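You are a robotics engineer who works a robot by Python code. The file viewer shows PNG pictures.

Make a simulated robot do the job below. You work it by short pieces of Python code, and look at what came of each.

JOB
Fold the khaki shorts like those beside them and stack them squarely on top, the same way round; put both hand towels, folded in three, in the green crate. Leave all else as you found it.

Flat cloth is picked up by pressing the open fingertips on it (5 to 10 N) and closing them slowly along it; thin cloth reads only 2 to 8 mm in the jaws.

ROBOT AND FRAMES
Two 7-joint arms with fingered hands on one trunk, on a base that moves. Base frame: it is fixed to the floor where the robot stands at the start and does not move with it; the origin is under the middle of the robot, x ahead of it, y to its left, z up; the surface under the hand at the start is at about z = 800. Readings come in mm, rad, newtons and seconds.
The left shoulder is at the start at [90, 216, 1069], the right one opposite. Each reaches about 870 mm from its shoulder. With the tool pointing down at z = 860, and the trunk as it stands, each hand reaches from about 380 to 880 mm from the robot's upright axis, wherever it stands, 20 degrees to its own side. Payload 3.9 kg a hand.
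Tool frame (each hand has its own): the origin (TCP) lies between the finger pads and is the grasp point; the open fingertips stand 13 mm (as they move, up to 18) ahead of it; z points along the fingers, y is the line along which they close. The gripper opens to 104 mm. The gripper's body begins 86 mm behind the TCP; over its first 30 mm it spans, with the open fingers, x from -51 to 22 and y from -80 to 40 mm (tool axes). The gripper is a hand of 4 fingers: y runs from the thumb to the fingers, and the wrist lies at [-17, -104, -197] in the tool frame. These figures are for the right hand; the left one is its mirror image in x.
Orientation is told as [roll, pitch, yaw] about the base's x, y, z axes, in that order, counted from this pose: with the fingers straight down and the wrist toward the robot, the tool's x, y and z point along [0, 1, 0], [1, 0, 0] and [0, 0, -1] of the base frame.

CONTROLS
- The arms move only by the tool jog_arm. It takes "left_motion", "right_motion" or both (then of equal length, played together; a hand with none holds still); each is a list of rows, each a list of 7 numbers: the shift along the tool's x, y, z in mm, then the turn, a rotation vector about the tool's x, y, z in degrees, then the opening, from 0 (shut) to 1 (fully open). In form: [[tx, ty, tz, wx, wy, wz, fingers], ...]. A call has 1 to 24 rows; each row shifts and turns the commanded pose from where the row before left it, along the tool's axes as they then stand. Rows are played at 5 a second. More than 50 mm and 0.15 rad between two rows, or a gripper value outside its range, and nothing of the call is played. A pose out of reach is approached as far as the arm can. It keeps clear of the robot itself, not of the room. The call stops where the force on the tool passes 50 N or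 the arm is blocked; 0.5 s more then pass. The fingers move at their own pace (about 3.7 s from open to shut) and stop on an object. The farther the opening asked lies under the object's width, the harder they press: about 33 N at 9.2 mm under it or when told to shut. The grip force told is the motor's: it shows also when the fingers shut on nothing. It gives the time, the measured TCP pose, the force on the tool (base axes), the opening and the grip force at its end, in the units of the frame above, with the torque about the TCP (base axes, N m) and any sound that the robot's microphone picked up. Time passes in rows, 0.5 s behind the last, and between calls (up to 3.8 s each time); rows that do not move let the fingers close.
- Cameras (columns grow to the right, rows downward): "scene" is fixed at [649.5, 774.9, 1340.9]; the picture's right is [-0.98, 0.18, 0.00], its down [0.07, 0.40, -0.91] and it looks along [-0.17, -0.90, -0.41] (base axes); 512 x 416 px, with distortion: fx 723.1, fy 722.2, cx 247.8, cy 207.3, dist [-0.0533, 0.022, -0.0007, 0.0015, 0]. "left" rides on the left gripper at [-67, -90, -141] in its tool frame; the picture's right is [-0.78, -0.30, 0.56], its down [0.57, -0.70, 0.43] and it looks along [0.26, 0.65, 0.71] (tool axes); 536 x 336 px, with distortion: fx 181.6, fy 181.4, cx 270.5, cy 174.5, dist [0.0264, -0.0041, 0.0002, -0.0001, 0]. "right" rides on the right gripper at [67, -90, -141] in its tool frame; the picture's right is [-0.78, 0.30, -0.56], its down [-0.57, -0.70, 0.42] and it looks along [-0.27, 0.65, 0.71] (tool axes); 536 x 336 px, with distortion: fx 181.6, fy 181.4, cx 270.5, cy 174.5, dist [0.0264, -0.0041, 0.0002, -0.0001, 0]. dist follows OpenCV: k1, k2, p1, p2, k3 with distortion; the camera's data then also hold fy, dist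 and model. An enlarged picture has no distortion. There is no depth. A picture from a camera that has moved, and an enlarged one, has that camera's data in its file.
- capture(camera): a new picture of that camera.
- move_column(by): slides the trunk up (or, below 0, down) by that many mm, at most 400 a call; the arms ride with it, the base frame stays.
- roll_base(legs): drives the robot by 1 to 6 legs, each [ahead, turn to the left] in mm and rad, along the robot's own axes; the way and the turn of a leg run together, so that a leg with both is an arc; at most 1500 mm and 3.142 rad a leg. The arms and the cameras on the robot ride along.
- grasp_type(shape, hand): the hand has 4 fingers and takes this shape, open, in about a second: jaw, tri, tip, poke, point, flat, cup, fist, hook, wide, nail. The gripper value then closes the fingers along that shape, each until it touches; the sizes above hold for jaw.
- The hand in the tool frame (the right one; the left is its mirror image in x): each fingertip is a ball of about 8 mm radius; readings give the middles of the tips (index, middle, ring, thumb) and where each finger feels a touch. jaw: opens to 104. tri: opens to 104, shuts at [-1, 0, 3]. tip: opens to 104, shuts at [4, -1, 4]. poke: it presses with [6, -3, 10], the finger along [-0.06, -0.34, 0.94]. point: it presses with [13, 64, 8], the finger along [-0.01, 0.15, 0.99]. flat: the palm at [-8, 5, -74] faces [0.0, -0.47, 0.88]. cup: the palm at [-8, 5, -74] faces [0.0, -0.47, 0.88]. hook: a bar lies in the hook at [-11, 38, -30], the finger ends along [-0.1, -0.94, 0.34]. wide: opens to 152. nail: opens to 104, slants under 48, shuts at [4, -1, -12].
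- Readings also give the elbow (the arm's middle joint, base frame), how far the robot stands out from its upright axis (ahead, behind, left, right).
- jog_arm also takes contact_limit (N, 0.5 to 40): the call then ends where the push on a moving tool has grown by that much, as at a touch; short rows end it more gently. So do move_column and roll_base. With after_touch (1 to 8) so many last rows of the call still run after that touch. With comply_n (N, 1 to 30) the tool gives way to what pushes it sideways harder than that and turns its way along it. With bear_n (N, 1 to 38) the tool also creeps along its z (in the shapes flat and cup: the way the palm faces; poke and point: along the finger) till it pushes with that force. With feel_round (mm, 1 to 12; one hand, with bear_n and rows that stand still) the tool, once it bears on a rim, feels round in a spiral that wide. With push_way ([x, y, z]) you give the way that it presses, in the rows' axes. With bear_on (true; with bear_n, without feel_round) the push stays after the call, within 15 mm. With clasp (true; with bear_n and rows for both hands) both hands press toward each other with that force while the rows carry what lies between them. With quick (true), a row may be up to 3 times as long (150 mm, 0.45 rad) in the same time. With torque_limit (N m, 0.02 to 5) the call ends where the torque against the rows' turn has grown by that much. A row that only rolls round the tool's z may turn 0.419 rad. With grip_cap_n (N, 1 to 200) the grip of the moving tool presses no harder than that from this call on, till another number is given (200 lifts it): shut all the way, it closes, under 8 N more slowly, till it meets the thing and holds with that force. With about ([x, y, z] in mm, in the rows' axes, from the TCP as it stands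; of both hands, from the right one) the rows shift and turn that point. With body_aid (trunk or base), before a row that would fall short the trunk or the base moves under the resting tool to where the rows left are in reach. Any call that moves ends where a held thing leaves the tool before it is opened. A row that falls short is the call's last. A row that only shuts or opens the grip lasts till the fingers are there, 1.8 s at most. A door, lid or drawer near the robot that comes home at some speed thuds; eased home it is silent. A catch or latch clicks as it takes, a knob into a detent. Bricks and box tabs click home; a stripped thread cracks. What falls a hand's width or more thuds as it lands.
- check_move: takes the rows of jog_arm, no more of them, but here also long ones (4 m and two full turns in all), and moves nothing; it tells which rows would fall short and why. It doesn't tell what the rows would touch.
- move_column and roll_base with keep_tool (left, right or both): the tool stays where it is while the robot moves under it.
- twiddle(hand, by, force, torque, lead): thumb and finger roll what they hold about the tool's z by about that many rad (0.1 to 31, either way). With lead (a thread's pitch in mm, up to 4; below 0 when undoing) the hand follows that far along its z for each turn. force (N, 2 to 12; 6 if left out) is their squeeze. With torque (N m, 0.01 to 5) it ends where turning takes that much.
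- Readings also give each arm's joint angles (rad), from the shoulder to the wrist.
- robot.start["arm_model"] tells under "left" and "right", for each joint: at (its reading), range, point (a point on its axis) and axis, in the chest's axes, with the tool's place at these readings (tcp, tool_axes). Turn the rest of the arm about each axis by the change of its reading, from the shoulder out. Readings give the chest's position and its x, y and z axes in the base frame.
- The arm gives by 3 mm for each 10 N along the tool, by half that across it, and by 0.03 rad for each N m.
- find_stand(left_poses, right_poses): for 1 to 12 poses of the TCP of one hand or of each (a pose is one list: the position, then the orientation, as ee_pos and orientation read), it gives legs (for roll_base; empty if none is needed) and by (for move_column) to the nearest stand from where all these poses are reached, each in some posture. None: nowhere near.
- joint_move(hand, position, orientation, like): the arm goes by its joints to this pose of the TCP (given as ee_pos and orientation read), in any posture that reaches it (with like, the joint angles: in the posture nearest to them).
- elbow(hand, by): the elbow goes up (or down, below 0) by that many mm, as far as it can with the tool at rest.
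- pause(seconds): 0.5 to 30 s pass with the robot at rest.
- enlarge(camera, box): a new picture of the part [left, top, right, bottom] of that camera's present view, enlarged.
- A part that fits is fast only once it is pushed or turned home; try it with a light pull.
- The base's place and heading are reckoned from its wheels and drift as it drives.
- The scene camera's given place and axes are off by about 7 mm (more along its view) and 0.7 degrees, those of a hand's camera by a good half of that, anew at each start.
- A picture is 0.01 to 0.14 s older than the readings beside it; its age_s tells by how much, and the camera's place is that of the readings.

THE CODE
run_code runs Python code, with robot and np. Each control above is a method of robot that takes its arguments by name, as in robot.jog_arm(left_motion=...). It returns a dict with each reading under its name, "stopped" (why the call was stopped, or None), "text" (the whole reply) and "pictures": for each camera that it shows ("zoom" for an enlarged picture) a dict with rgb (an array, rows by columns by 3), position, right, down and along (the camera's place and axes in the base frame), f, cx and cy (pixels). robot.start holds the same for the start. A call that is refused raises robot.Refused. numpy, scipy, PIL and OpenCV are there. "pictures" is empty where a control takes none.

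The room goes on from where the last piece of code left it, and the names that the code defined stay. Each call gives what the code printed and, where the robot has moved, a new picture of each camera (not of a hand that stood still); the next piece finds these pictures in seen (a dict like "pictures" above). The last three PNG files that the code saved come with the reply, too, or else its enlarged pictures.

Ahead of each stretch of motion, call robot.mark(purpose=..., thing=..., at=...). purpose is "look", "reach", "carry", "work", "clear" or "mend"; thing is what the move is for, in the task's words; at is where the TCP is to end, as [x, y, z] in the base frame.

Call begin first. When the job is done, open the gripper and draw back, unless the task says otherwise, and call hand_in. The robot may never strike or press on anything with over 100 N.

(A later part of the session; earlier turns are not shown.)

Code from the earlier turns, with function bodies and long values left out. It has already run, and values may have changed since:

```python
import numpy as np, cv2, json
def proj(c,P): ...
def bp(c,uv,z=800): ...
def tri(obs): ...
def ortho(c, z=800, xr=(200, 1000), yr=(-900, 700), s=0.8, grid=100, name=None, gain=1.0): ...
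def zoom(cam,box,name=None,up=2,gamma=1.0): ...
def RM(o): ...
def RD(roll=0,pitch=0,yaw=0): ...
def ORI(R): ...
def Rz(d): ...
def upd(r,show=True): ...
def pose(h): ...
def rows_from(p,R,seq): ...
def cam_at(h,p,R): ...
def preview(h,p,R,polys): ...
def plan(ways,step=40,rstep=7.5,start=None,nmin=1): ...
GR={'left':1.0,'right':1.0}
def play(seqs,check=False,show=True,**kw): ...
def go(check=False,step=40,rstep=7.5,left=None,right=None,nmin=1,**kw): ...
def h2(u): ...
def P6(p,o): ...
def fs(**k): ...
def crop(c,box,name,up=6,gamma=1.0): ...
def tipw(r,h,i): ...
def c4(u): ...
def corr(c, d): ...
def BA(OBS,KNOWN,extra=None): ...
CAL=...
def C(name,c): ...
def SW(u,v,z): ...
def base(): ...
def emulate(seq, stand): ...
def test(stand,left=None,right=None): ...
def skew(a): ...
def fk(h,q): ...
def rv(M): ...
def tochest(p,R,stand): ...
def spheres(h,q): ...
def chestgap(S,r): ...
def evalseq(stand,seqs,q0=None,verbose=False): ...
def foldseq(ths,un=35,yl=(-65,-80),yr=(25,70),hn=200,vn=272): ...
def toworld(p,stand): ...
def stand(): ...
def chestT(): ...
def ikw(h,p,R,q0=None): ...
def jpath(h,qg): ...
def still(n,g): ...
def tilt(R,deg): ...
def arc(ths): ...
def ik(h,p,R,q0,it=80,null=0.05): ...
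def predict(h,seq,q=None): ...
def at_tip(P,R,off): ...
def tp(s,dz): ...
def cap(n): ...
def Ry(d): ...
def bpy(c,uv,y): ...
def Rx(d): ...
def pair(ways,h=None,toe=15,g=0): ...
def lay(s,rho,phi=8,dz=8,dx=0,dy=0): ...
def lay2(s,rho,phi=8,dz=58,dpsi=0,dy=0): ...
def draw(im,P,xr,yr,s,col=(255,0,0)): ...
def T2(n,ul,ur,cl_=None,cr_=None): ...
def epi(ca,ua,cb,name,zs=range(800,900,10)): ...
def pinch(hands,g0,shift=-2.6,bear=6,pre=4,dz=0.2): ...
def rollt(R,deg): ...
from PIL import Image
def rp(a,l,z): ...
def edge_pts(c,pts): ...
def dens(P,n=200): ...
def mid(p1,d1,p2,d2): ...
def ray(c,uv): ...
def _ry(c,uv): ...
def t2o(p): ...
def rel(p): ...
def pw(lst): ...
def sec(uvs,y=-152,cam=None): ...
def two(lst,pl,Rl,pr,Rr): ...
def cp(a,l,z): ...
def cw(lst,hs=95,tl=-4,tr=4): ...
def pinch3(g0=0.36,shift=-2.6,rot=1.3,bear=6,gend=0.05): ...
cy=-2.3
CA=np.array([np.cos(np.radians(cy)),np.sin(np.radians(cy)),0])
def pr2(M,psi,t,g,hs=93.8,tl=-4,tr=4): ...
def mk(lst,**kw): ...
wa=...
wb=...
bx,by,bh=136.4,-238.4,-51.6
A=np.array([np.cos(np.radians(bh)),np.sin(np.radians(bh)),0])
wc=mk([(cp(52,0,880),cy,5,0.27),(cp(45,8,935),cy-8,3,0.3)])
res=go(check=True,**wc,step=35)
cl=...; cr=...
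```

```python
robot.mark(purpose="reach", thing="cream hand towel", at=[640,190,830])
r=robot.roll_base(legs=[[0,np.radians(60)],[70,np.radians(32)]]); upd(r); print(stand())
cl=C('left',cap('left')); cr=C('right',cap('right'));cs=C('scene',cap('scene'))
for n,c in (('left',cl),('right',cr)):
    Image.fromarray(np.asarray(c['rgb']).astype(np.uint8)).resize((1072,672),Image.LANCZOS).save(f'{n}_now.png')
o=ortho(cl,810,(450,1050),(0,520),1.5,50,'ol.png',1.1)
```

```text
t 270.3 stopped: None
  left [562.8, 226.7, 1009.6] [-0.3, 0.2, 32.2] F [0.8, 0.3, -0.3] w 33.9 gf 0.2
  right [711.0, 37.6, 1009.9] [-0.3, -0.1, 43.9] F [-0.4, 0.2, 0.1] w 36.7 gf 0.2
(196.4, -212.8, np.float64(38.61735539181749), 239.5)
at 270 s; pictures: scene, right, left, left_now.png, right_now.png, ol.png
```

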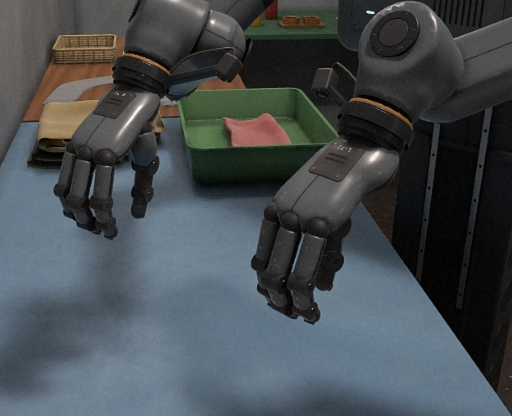

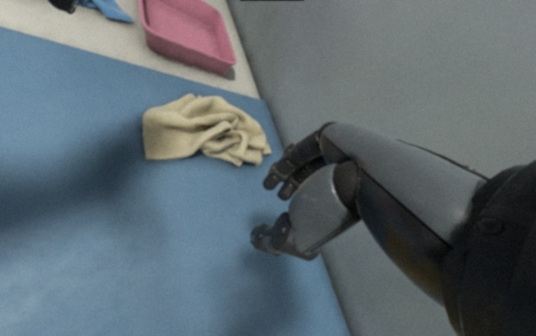

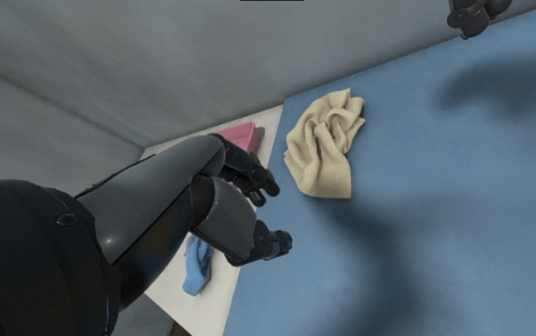

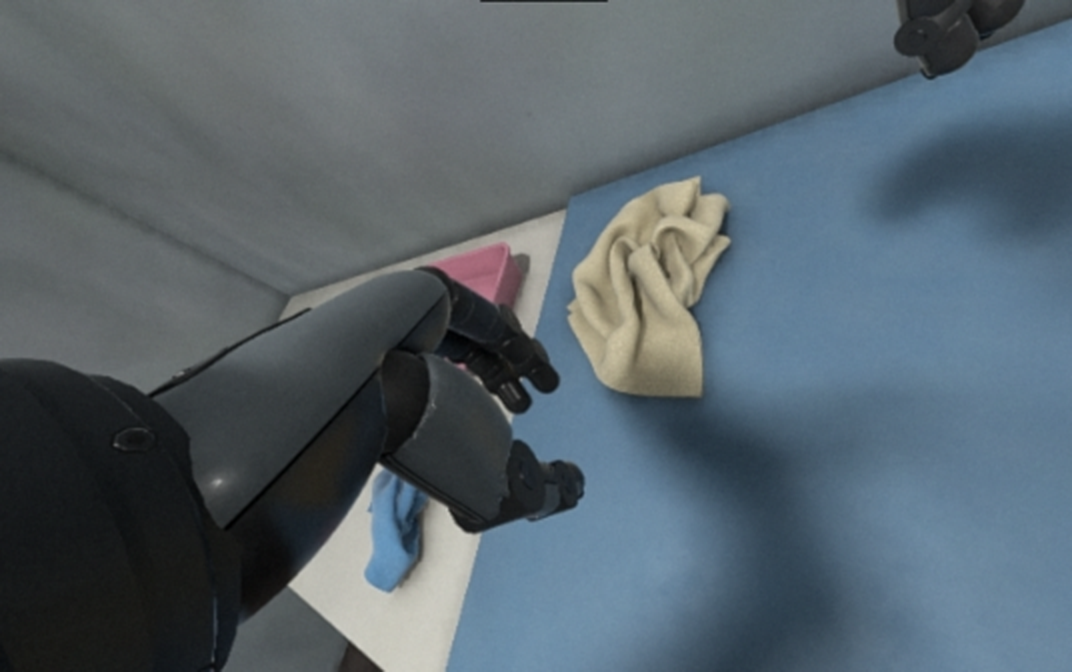

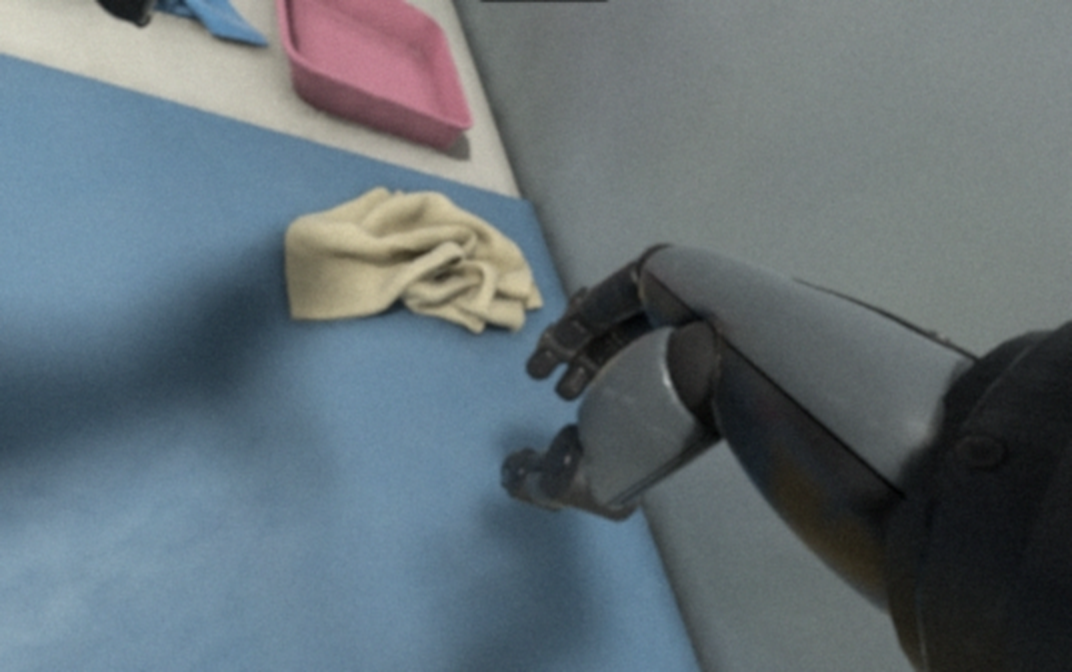

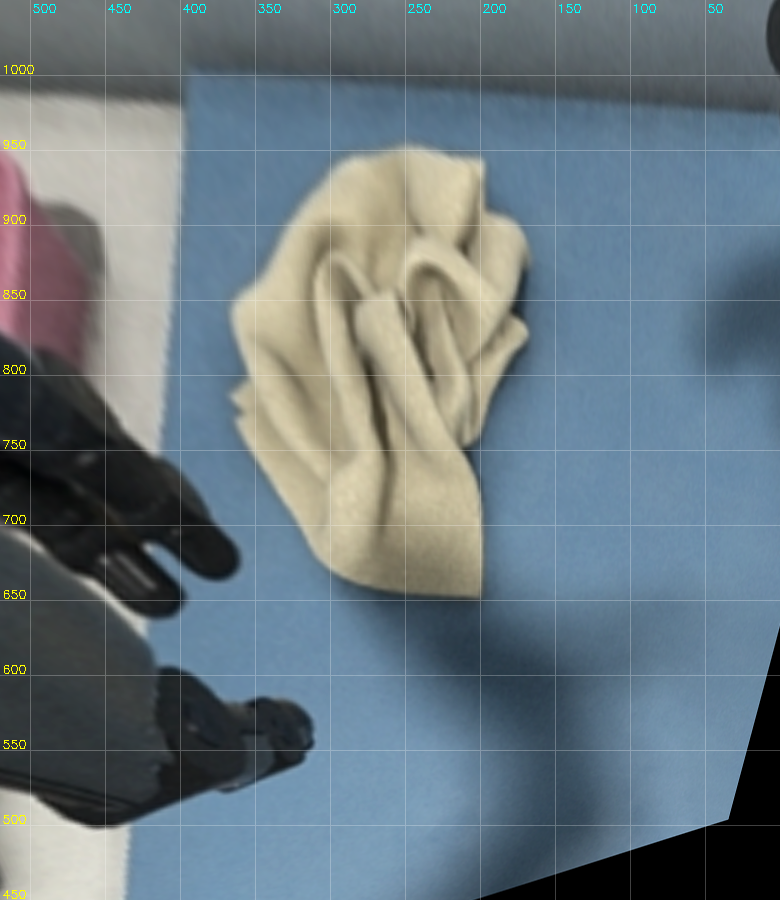

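```python
zl=zoom('left',(250,80,400,208),'zl.png',gamma=1.15)
zr=zoom('right',(132,80,282,176),'zr.png',gamma=1.15)
zl2=zoom('left',(300,82,385,160),'zl2.png',gamma=1.15)
```

```text
at 270 s; pictures: zl.png, zr.png, zl2.png
```

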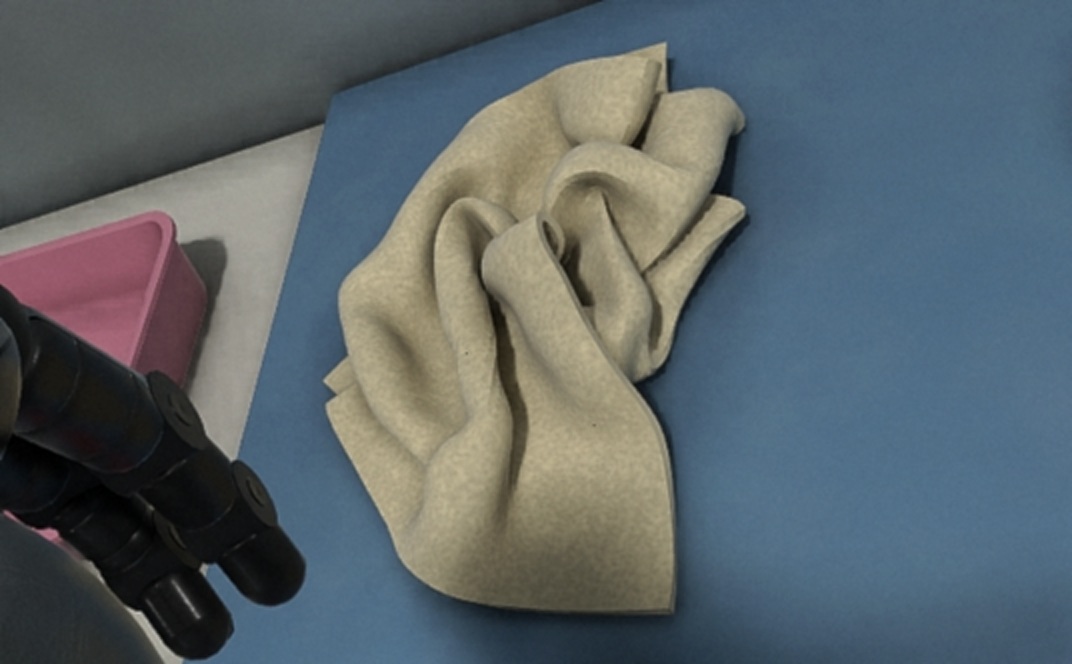

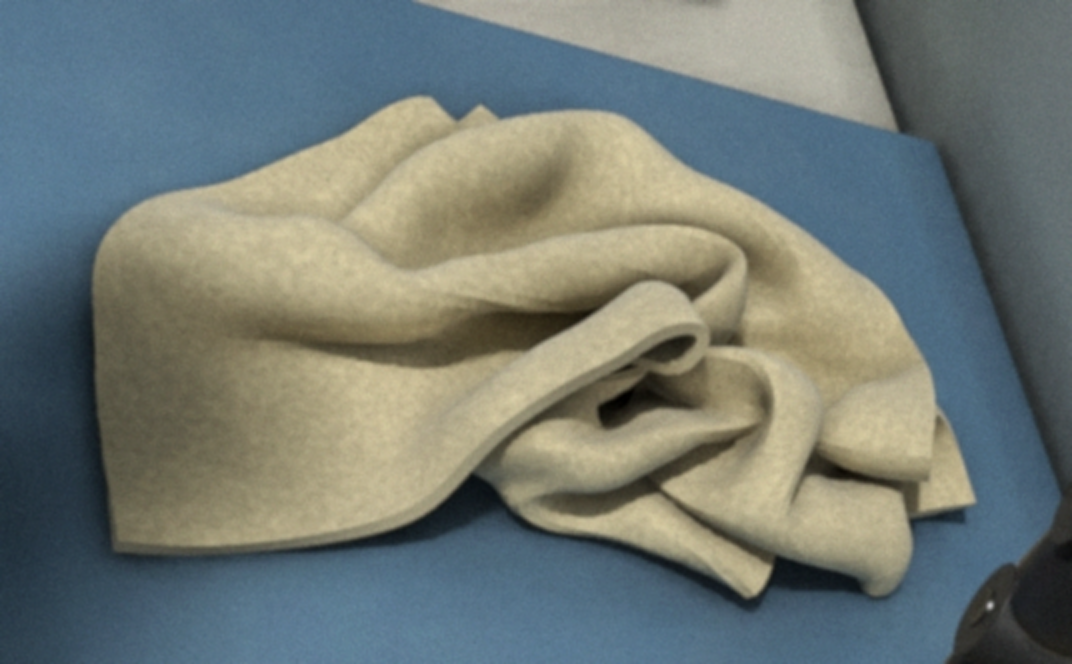

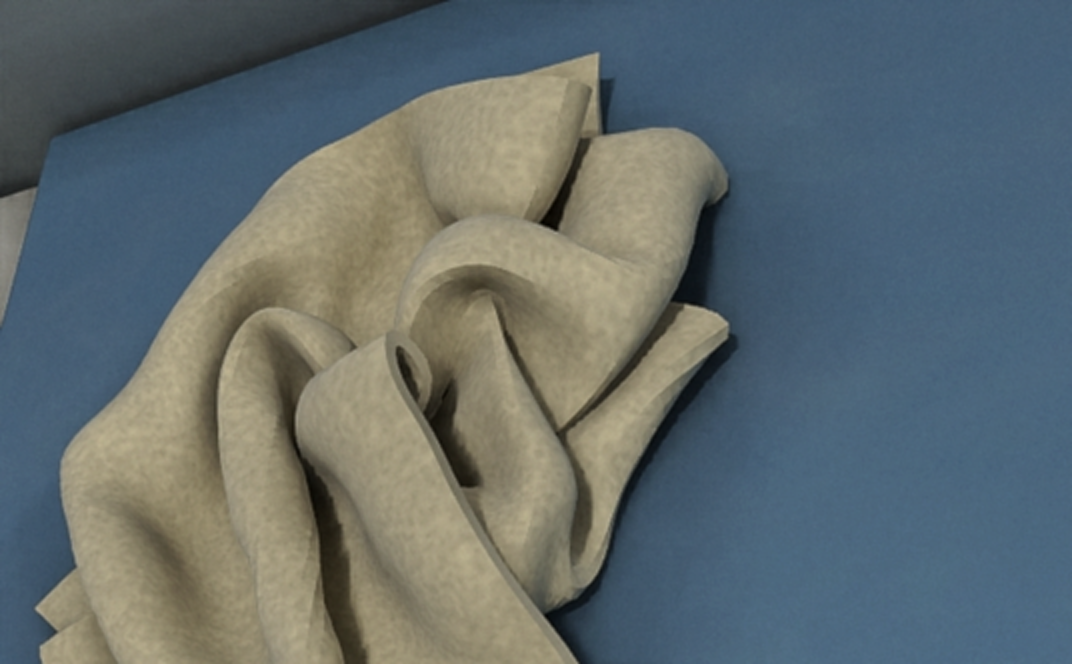

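```python
def TT(n,a,b,ca=None,cb=None):
    p,e=tri([(ca or zl,h2(a)),(cb or zr,h2(b))]); print(n,p,e); return p
Ac=TT('A',(674,611),(114,548))
TT('fold',(328,404),(428,97)); TT('Btip',(324,381),(481,106)); TT('far corner',(666,43),(975,502)); TT('loop',(543,213),(703,330)); TT('tip2',(746,213),(752,597))
print(bp(zl,[h2(u) for u in [(674,611),(560,609),(480,600),(420,575),(395,540)]],806))
bx,by,bh=stand()[:3]
A=np.array([np.cos(np.radians(bh)),np.sin(np.radians(bh)),0]); Lf=np.array([-A[1],A[0],0])
RA=tilt(RD(0,0,22),-3)
wl=[(np.array([585,330,1015.]),RD(0,0,30),0.36),(np.array([625,420,1000.]),RD(0,0,25),0.36)]
wr=[(np.array([690,130,935.]),RD(0,0,33),0.36),(np.array([662,219,845.]),RA,0.36)]
res=go(check=True,left=wl,right=wr,step=35)
```

```text
A [641.9 193.5 830.5] [4.4 4.4]
fold [742.5 336.  846.4] [6.9 6.9]
Btip [765.8 349.5 833.2] [7.3 7.3]
far corner [907.1 191.2 838.1] [7. 7.]
loop [785.7 226.8 882.2] [6.5 6.5]
tip2 [807.3 165.2 828.9] [6.4 6.4]
[[646.7 196.1 806. ]
 [649.1 237.1 806. ]
 [654.2 269.7 806. ]
 [666.8 297.6 806. ]
 [684.3 311.4 806. ]]
8 rows; every row is in reach
left fingertips at the last pose, as now bent (base frame): [[653.0, 422.0, 996.0], [644.0, 440.0, 996.0], [635.0, 459.0, 1000.0], [600.0, 408.0, 997.0]]
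right fingertips at the last pose, as now bent (base frame): [[682.0, 237.0, 843.0], [690.0, 218.0, 843.0], [697.0, 199.0, 847.0], [636.0, 208.0, 841.0]]
at 270 s; pictures: scene
```

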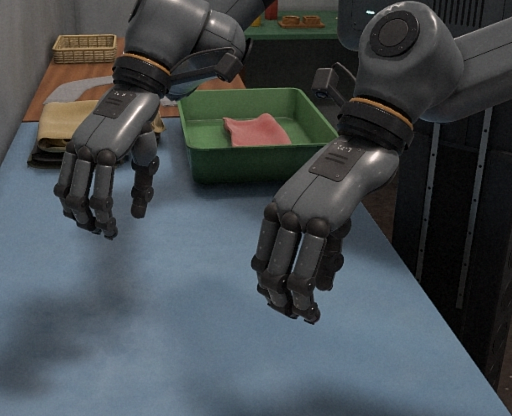

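```python
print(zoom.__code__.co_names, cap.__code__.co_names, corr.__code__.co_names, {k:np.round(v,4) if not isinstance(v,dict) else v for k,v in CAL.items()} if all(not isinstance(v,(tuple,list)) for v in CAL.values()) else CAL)
c0=cap('left'); print(np.round(c0['position'],1),np.round(cl['position'],1),np.round(zl['position'],1))
print(np.round(c0['along'],4),np.round(cl['along'],4))
print(tri([(cl,h2((703,397))),(cr,h2((291,319)))]))
print(tri([(c0,h2((703,397))),(cap('right'),h2((291,319)))]))
print(bp(cl,h2((703,397)),804),bp(cr,h2((291,319)),804),bp(c0,h2((703,397)),804),bp(cap('right'),h2((291,319)),804))
```

```text
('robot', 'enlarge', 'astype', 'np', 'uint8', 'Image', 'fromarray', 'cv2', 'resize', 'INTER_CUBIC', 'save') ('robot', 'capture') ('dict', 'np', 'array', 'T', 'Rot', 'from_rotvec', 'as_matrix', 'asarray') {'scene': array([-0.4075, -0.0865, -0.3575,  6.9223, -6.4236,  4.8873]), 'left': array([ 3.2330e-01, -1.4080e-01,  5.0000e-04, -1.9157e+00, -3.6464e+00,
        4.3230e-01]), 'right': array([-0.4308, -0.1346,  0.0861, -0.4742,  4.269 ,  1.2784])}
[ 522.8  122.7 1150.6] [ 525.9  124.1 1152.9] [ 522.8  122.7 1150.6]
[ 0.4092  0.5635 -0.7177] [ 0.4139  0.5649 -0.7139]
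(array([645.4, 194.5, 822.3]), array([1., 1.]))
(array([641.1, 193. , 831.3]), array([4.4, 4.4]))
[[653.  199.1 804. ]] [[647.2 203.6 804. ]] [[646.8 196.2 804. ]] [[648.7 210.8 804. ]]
at 270 s; pictures: none, as the robot has not moved
```

```python
def zoomC(n,box,name=None,gamma=1.0): return C(n,zoom(n,box,name,gamma=gamma))
robot.mark(purpose="reach", thing="cream hand towel, first corner", at=[666,225,816])
wr=[(np.array([692,135,940.]),RD(0,0,33),0.36),(np.array([666,224,850.]),RA,0.36)]
r=go(left=wl,right=wr,step=35)
cl=C('left',cap('left')); cr=C('right',cap('right'))
p,R=pose('right'); print((np.array(r['right_fingertips'])@R.T+p).round(0))
o=ortho(cr,805,(580,820),(130,400),3,20,'or.png',1.0)
zl=zoomC('left',(290,110,470,290),'zl.png',gamma=1.1)
zr=zoomC('right',(170,120,340,290),'zr.png',gamma=1.0)
```

```text
t 272.5 stopped: None
  left [624.8, 418.1, 1000.2] [-0.1, -0.4, 24.9] F [0.3, 0.2, 0.2] w 33.9 gf 0.0
  right [665.5, 223.0, 851.2] [0.1, -3.1, 22.3] F [-0.6, 0.0, -0.1] w 36.7 gf 0.1
[[686. 241. 849.]
 [694. 223. 848.]
 [703. 204. 852.]
 [639. 213. 846.]]
at 273 s; pictures: scene, right, left, or.png, zl.png, zr.png
```

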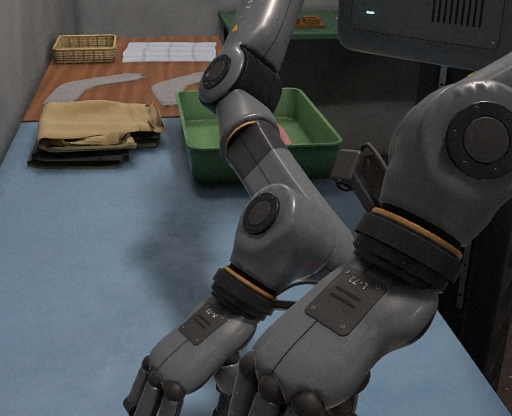

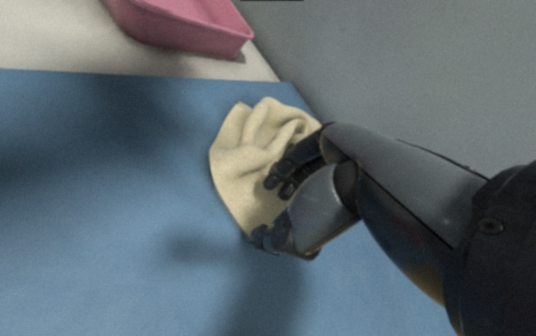

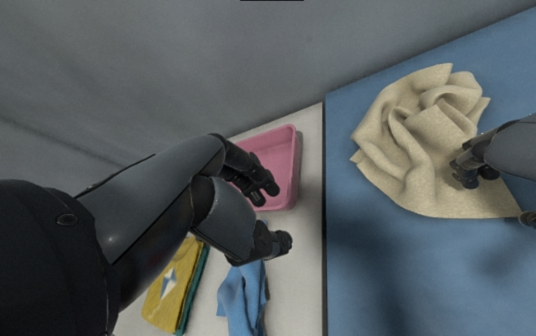

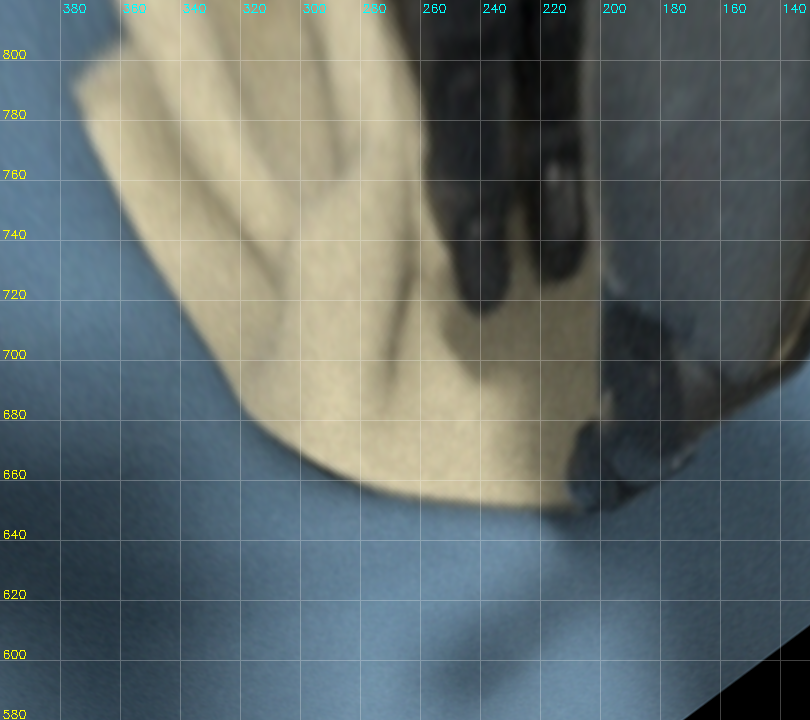

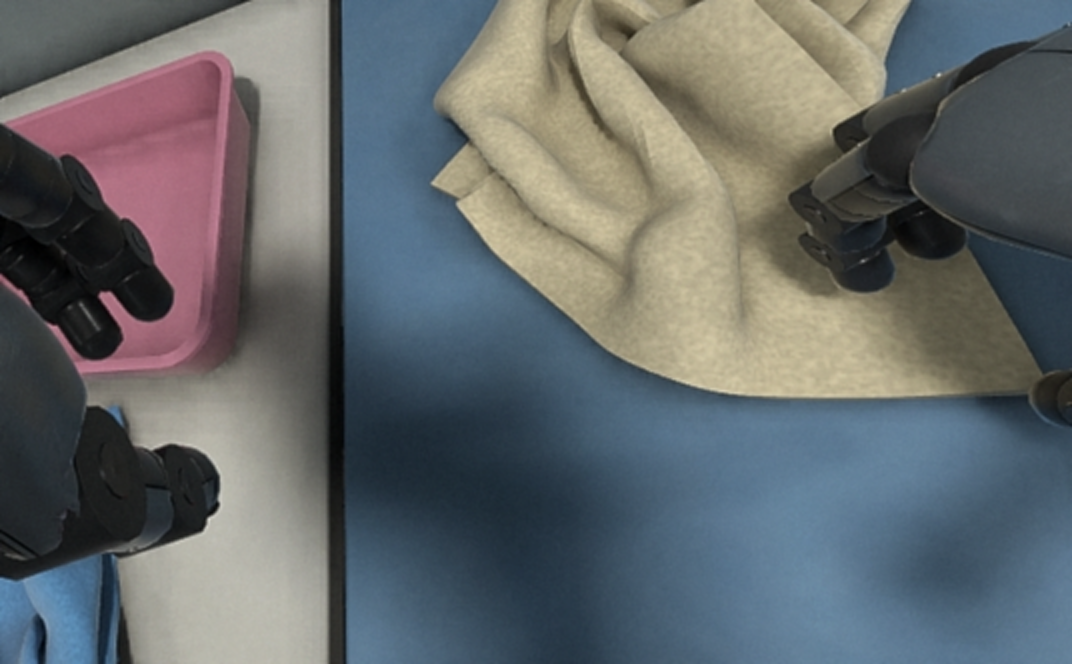

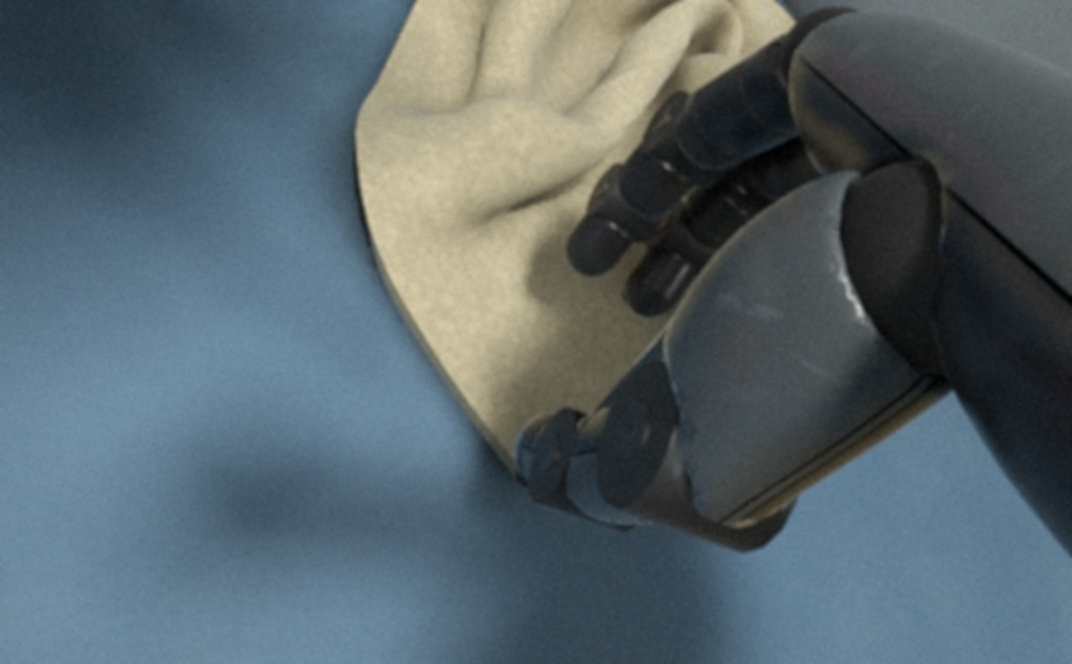

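```python
zl=zoomC('left',(338,125,398,185),'zl.png',gamma=1.0)
zr=zoomC('right',(200,85,290,160),'zr.png',gamma=1.0)
o=ortho(cl,810,(600,1000),(130,420),2.2,20,'ol.png',1.0)
```

```text
at 273 s; pictures: zl.png, zr.png, ol.png
```

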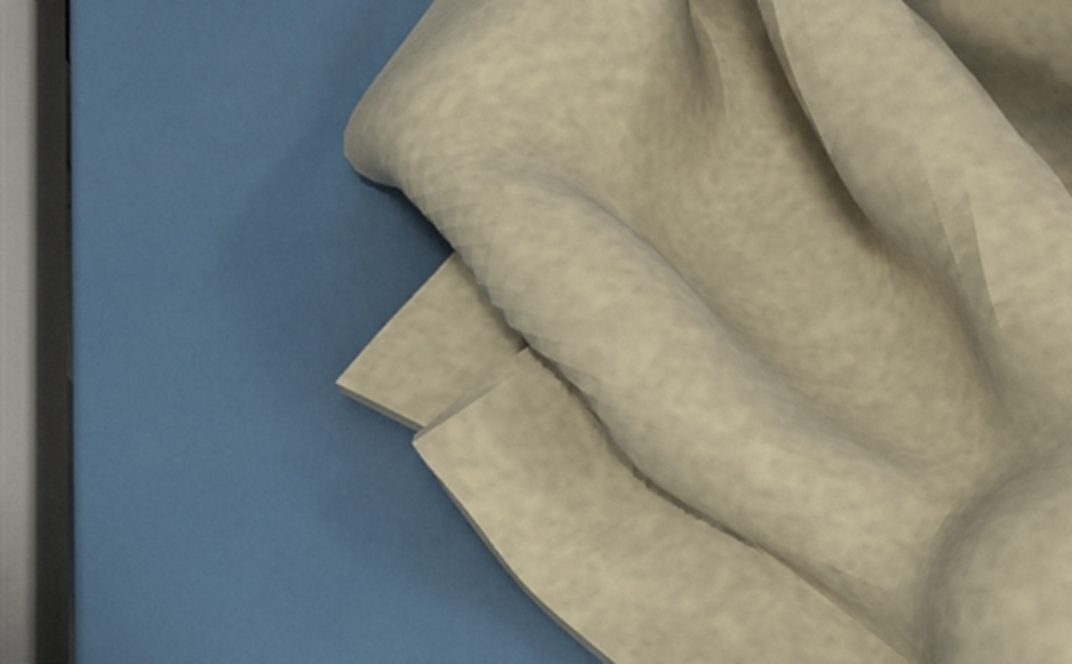

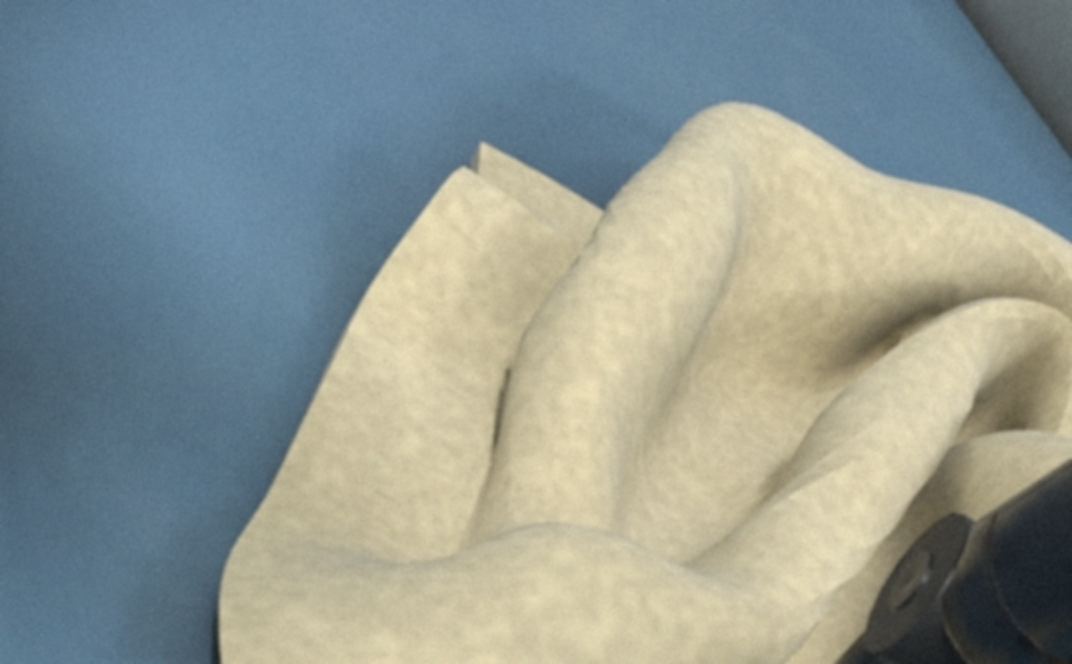

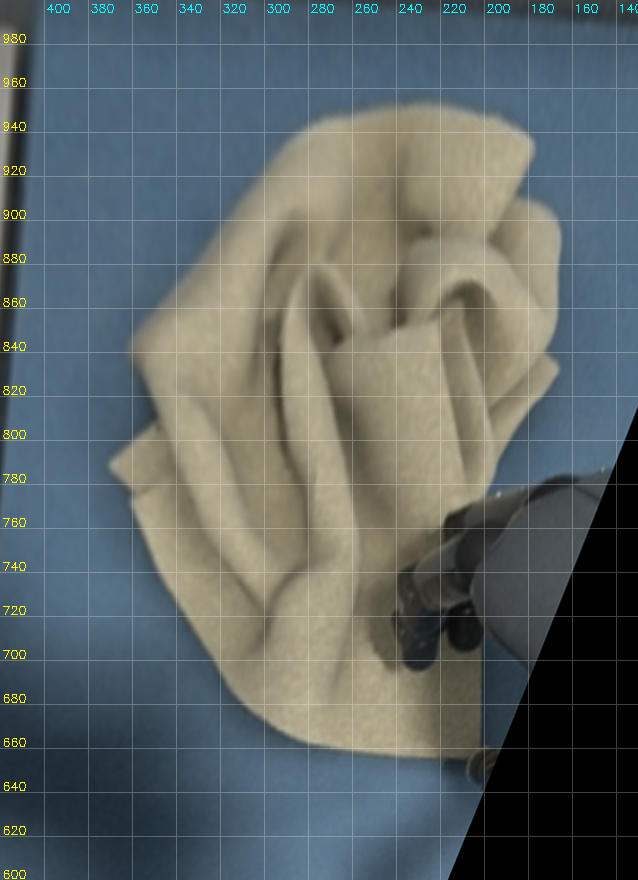

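```python
pr,Rr=pose('right')
r=go(right=[(np.array([666,227,823.]),Rr,0.36)],step=12)
robot.mark(purpose="work", thing="cream hand towel, first corner", at=[682,233,815])
r=pinch(['right'],0.36,shift=2.4)
cl=C('left',cap('left')); cr=C('right',cap('right'))
zl=zoomC('left',(400,130,536,260),'zl.png',gamma=1.0)
zr=zoomC('right',(200,140,330,260),'zr.png',gamma=0.8)
```

```text
t 273.6 stopped: None
  left [624.9, 419.5, 1000.4] [-0.1, -0.3, 25.0] F [0.4, 0.4, 0.3] w 33.9 gf 0.1
  right [666.6, 228.1, 822.5] [0.1, -3.1, 22.3] F [-0.2, -0.1, 0.0] w 36.7 gf 0.1
t 276.9 stopped: None
  left [624.3, 419.1, 1000.9] [-0.1, -0.4, 25.0] F [0.8, 0.3, 0.2] w 33.9 gf 0.0
  right [681.1, 235.8, 815.5] [0.2, -3.4, 22.4] F [-1.0, 0.7, 5.9] w 4.7 gf 33.3
right [[6.9, 5.3, 1.7], [-11.6, 8.3, 1.9], [-30.7, 5.5, 0.1], [-1.3, 0.8, -1.7]] None
at 277 s; pictures: scene, right, zl.png, zr.png
```

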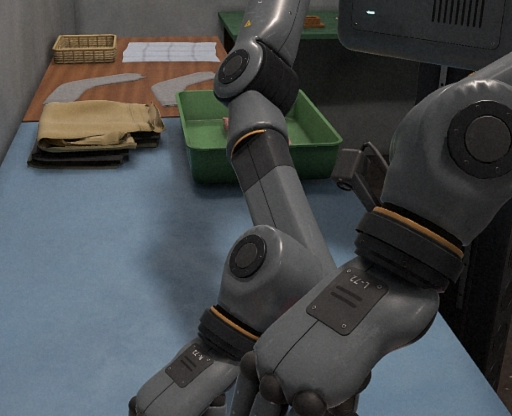

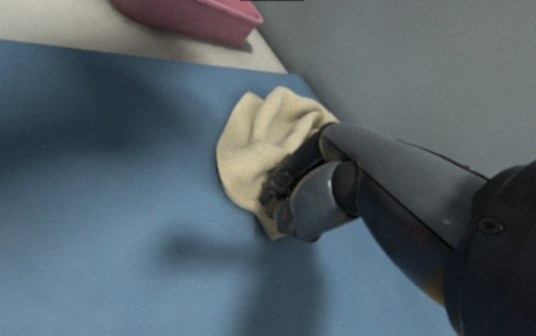

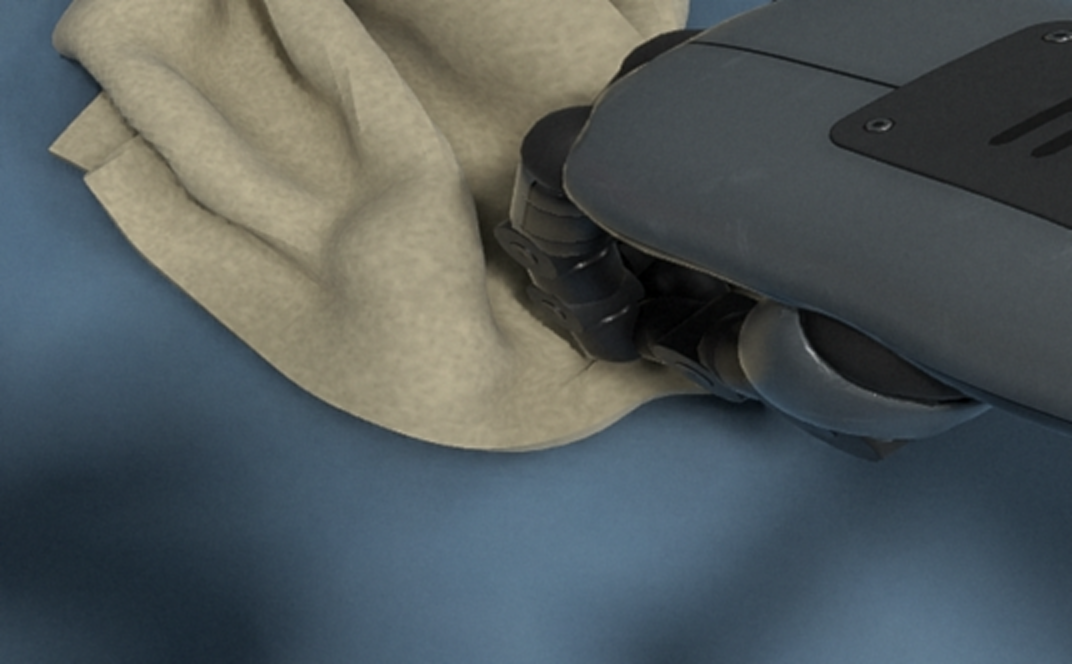

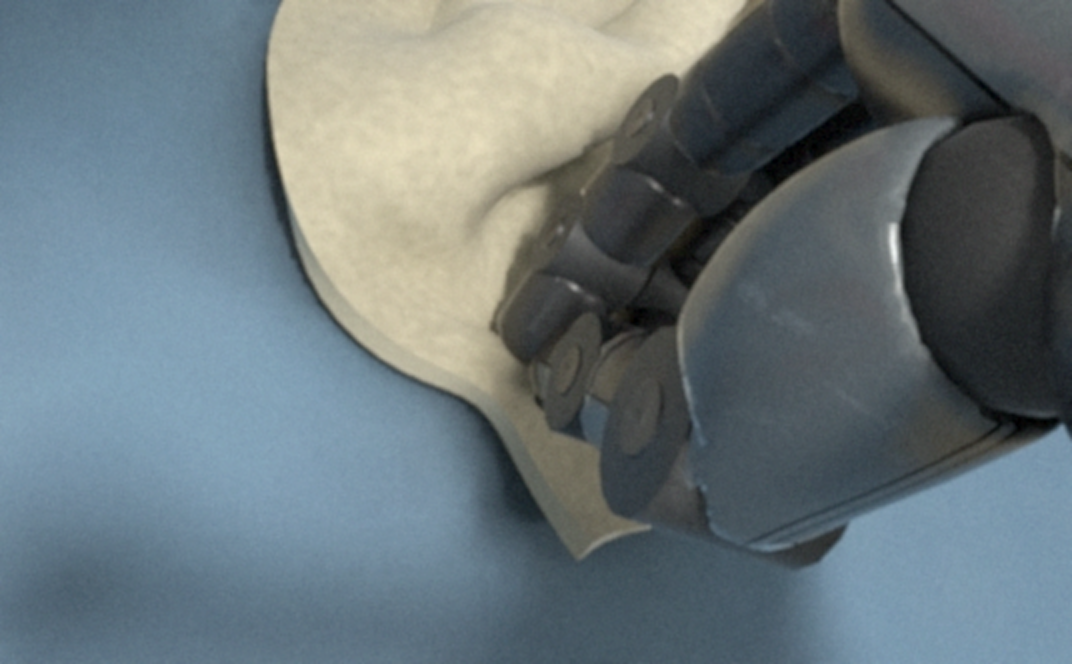

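```python
robot.mark(purpose="mend", thing="cream hand towel, first corner", at=[666,229,832])
RA2=tilt(RD(0,0,20),-9)
r=go(right=[(np.array([680,235,826.]),tilt(RD(0,0,22),-4),0.1),(np.array([674,232,832.]),tilt(RD(0,0,21),-7),0.25),(np.array([665,229,833.]),RA2,0.38)],step=4)
cl=C('left',cap('left')); cr=C('right',cap('right'))
p,R=pose('right'); print((np.array(r['right_fingertips'])@R.T+p).round(0))
o=ortho(cr,806,(600,760),(160,340),4,20,'or.png',1.0)
zl=zoomC('left',(420,150,536,260),'zl.png',gamma=0.9)
zr=zoomC('right',(200,140,330,260),'zr.png',gamma=0.8)
```

```text
t 279.0 stopped: None
  left [625.0, 419.4, 1000.3] [-0.1, -0.3, 25.0] F [0.3, 0.0, -0.2] w 33.9 gf 0.0
  right [666.5, 227.7, 829.2] [-0.2, -8.4, 19.9] F [-0.5, 0.3, -0.2] w 37.8 gf 0.1
[[689. 246. 829.]
 [696. 227. 829.]
 [703. 206. 834.]
 [641. 219. 822.]]
at 279 s; pictures: scene, right, or.png, zl.png, zr.png
```

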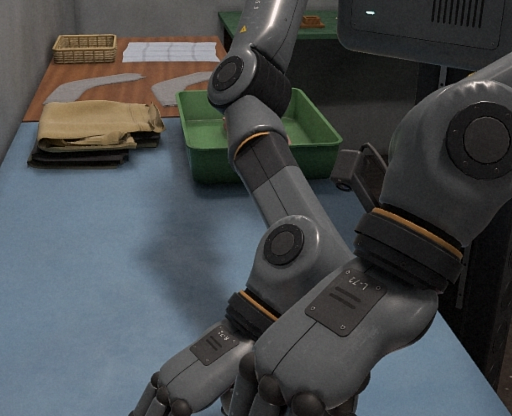

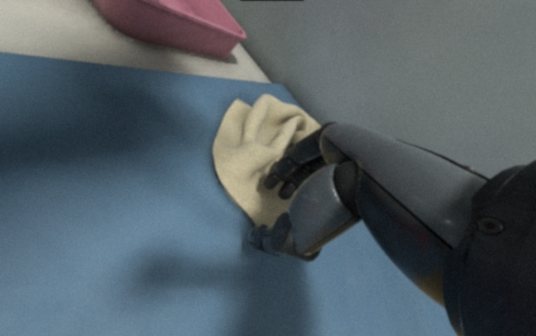

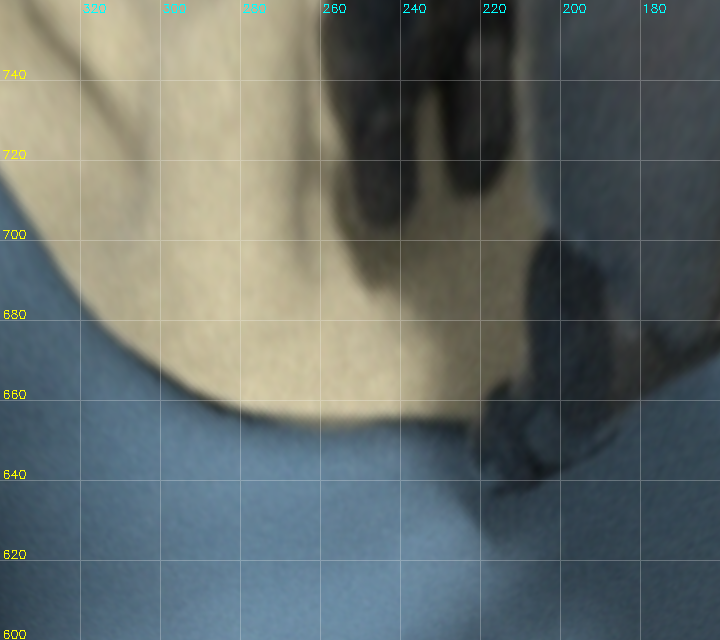

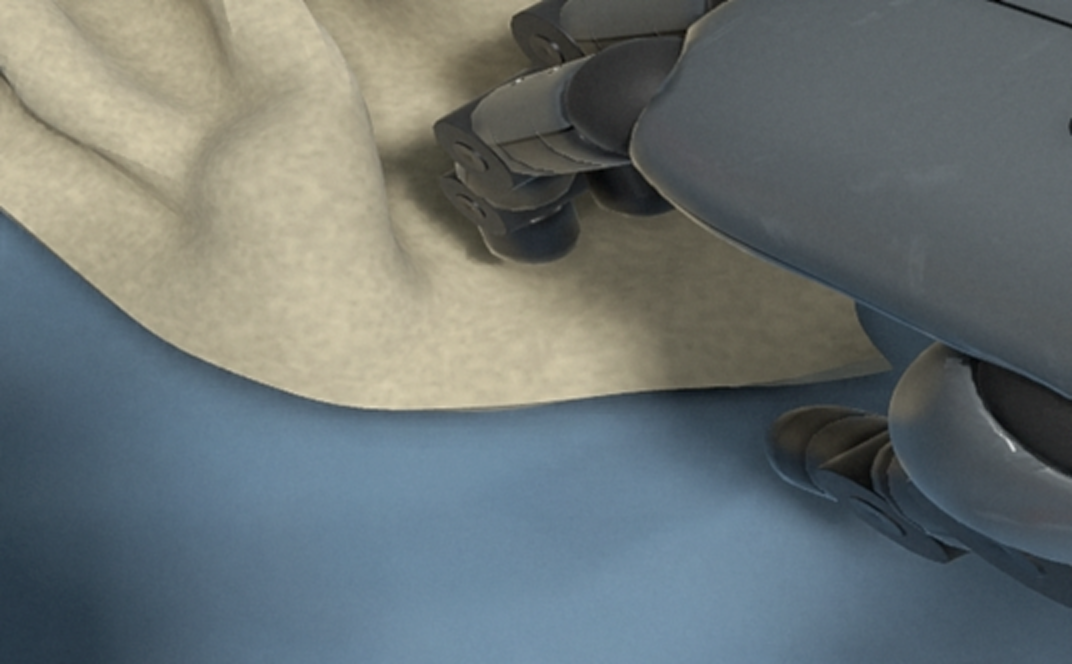

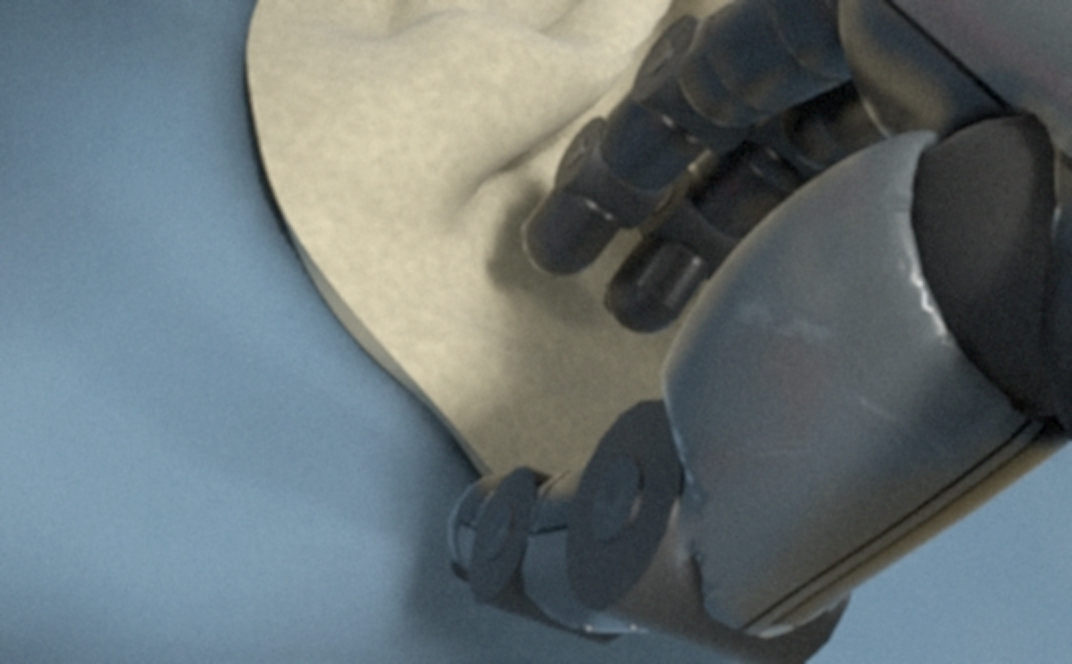

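```python
def pinch_rows(g0,t0,inner='fingers',th=4.0,pre=4,tmax=17):
    # t0: present tilt (deg, + = fingers lower). Outer digit stays on the table, inner digit stays in place on cloth of thickness th.
    def tips(g): return np.array([8+51.5*g,4.0]),np.array([-9-51*g,2.3])
    def W(v,t):
        t=np.radians(t); return np.array([v[0]*np.cos(t)-v[1]*np.sin(t), -(v[0]*np.sin(t)+v[1]*np.cos(t))])
    sg=-1 if inner=='fingers' else 1
    f,tb=tips(g0); i0,o0=(f,tb) if inner=='fingers' else (tb,f)
    xi=W(i0,t0)[0]; zo=W(o0,t0)[1]
    rows=[[0,0,0.2,0,0,0,g0]]*pre; P=np.zeros(2); t=t0
    for g in np.arange(g0-0.05,0.02,-0.05):
        f,tb=tips(g); i,o=(f,tb) if inner=='fingers' else (tb,f)
        tn=t
        while abs(tn)<tmax and W(i,tn)[1]-W(o,tn)[1]<th: tn+=0.2*sg
        Pn=np.array([xi-W(i,tn)[0], zo-W(o,tn)[1]]); d=Pn-P; a=np.radians(t)
        rows.append([0,float(d[0]*np.cos(a)-d[1]*np.sin(a)),float(-d[0]*np.sin(a)-d[1]*np.cos(a)),float(tn-t),0,0,float(g)]); P=Pn; t=tn
    return rows+[[0,0,0,0,0,0,0]]*3
rows=pinch_rows(0.38,-8.4); print(np.round(rows,2))
pr,Rr=pose('right')
r=go(right=[(pr+[2,1,-8],Rr,0.38)],step=12)
robot.mark(purpose="work", thing="cream hand towel, first corner", at=[685,235,814])
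r=robot.jog_arm(right_motion=rows,bear_n=6); upd(r); GR['right']=0.0; print(r['right_fingertips'])
cl=C('left',cap('left')); cr=C('right',cap('right'))
zl=zoomC('left',(420,150,536,260),'zl.png',gamma=0.9)
zr=zoomC('right',(200,140,330,260),'zr.png',gamma=0.8)
```

```text
[[ 0.    0.    0.2   0.    0.    0.    0.38]
 [ 0.    0.    0.2   0.    0.    0.    0.38]
 [ 0.    0.    0.2   0.    0.    0.    0.38]
 [ 0.    0.    0.2   0.    0.    0.    0.38]
 [ 0.    2.47  0.74  0.    0.    0.    0.33]
 [ 0.    2.47  0.74  0.    0.    0.    0.28]
 [ 0.    2.47  0.74  0.    0.    0.    0.23]
 [ 0.    2.49  0.43 -1.    0.    0.    0.18]
 [ 0.    2.47  0.46 -1.4   0.    0.    0.13]
 [ 0.    2.43  0.47 -2.2   0.    0.    0.08]
 [ 0.    2.36  0.55 -3.4   0.    0.    0.03]
 [ 0.    0.    0.    0.    0.    0.    0.  ]
 [ 0.    0.    0.    0.    0.    0.    0.  ]
 [ 0.    0.    0.    0.    0.    0.    0.  ]]
t 279.7 stopped: None
  left [625.0, 419.7, 1000.2] [-0.1, -0.3, 25.0] F [0.2, 0.3, 0.2] w 33.9 gf 0.0
  right [668.5, 229.0, 822.2] [-0.1, -8.4, 19.9] F [-0.5, 0.1, 0.0] w 38.6 gf 0.0
t 283.0 stopped: None
  left [624.1, 419.0, 1001.0] [-0.1, -0.4, 25.0] F [0.7, 0.1, 0.1] w 33.9 gf 0.2
  right [686.1, 236.0, 813.9] [0.0, -17.0, 19.7] F [-0.6, 0.8, 6.0] w 3.5 gf 32.9
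[[6.6, 7.1, 3.1], [-11.4, 8.6, 2.9], [-30.3, 5.3, 0.6], [-0.3, 2.9, -2.1]]
at 283 s; pictures: scene, right, zl.png, zr.png
```

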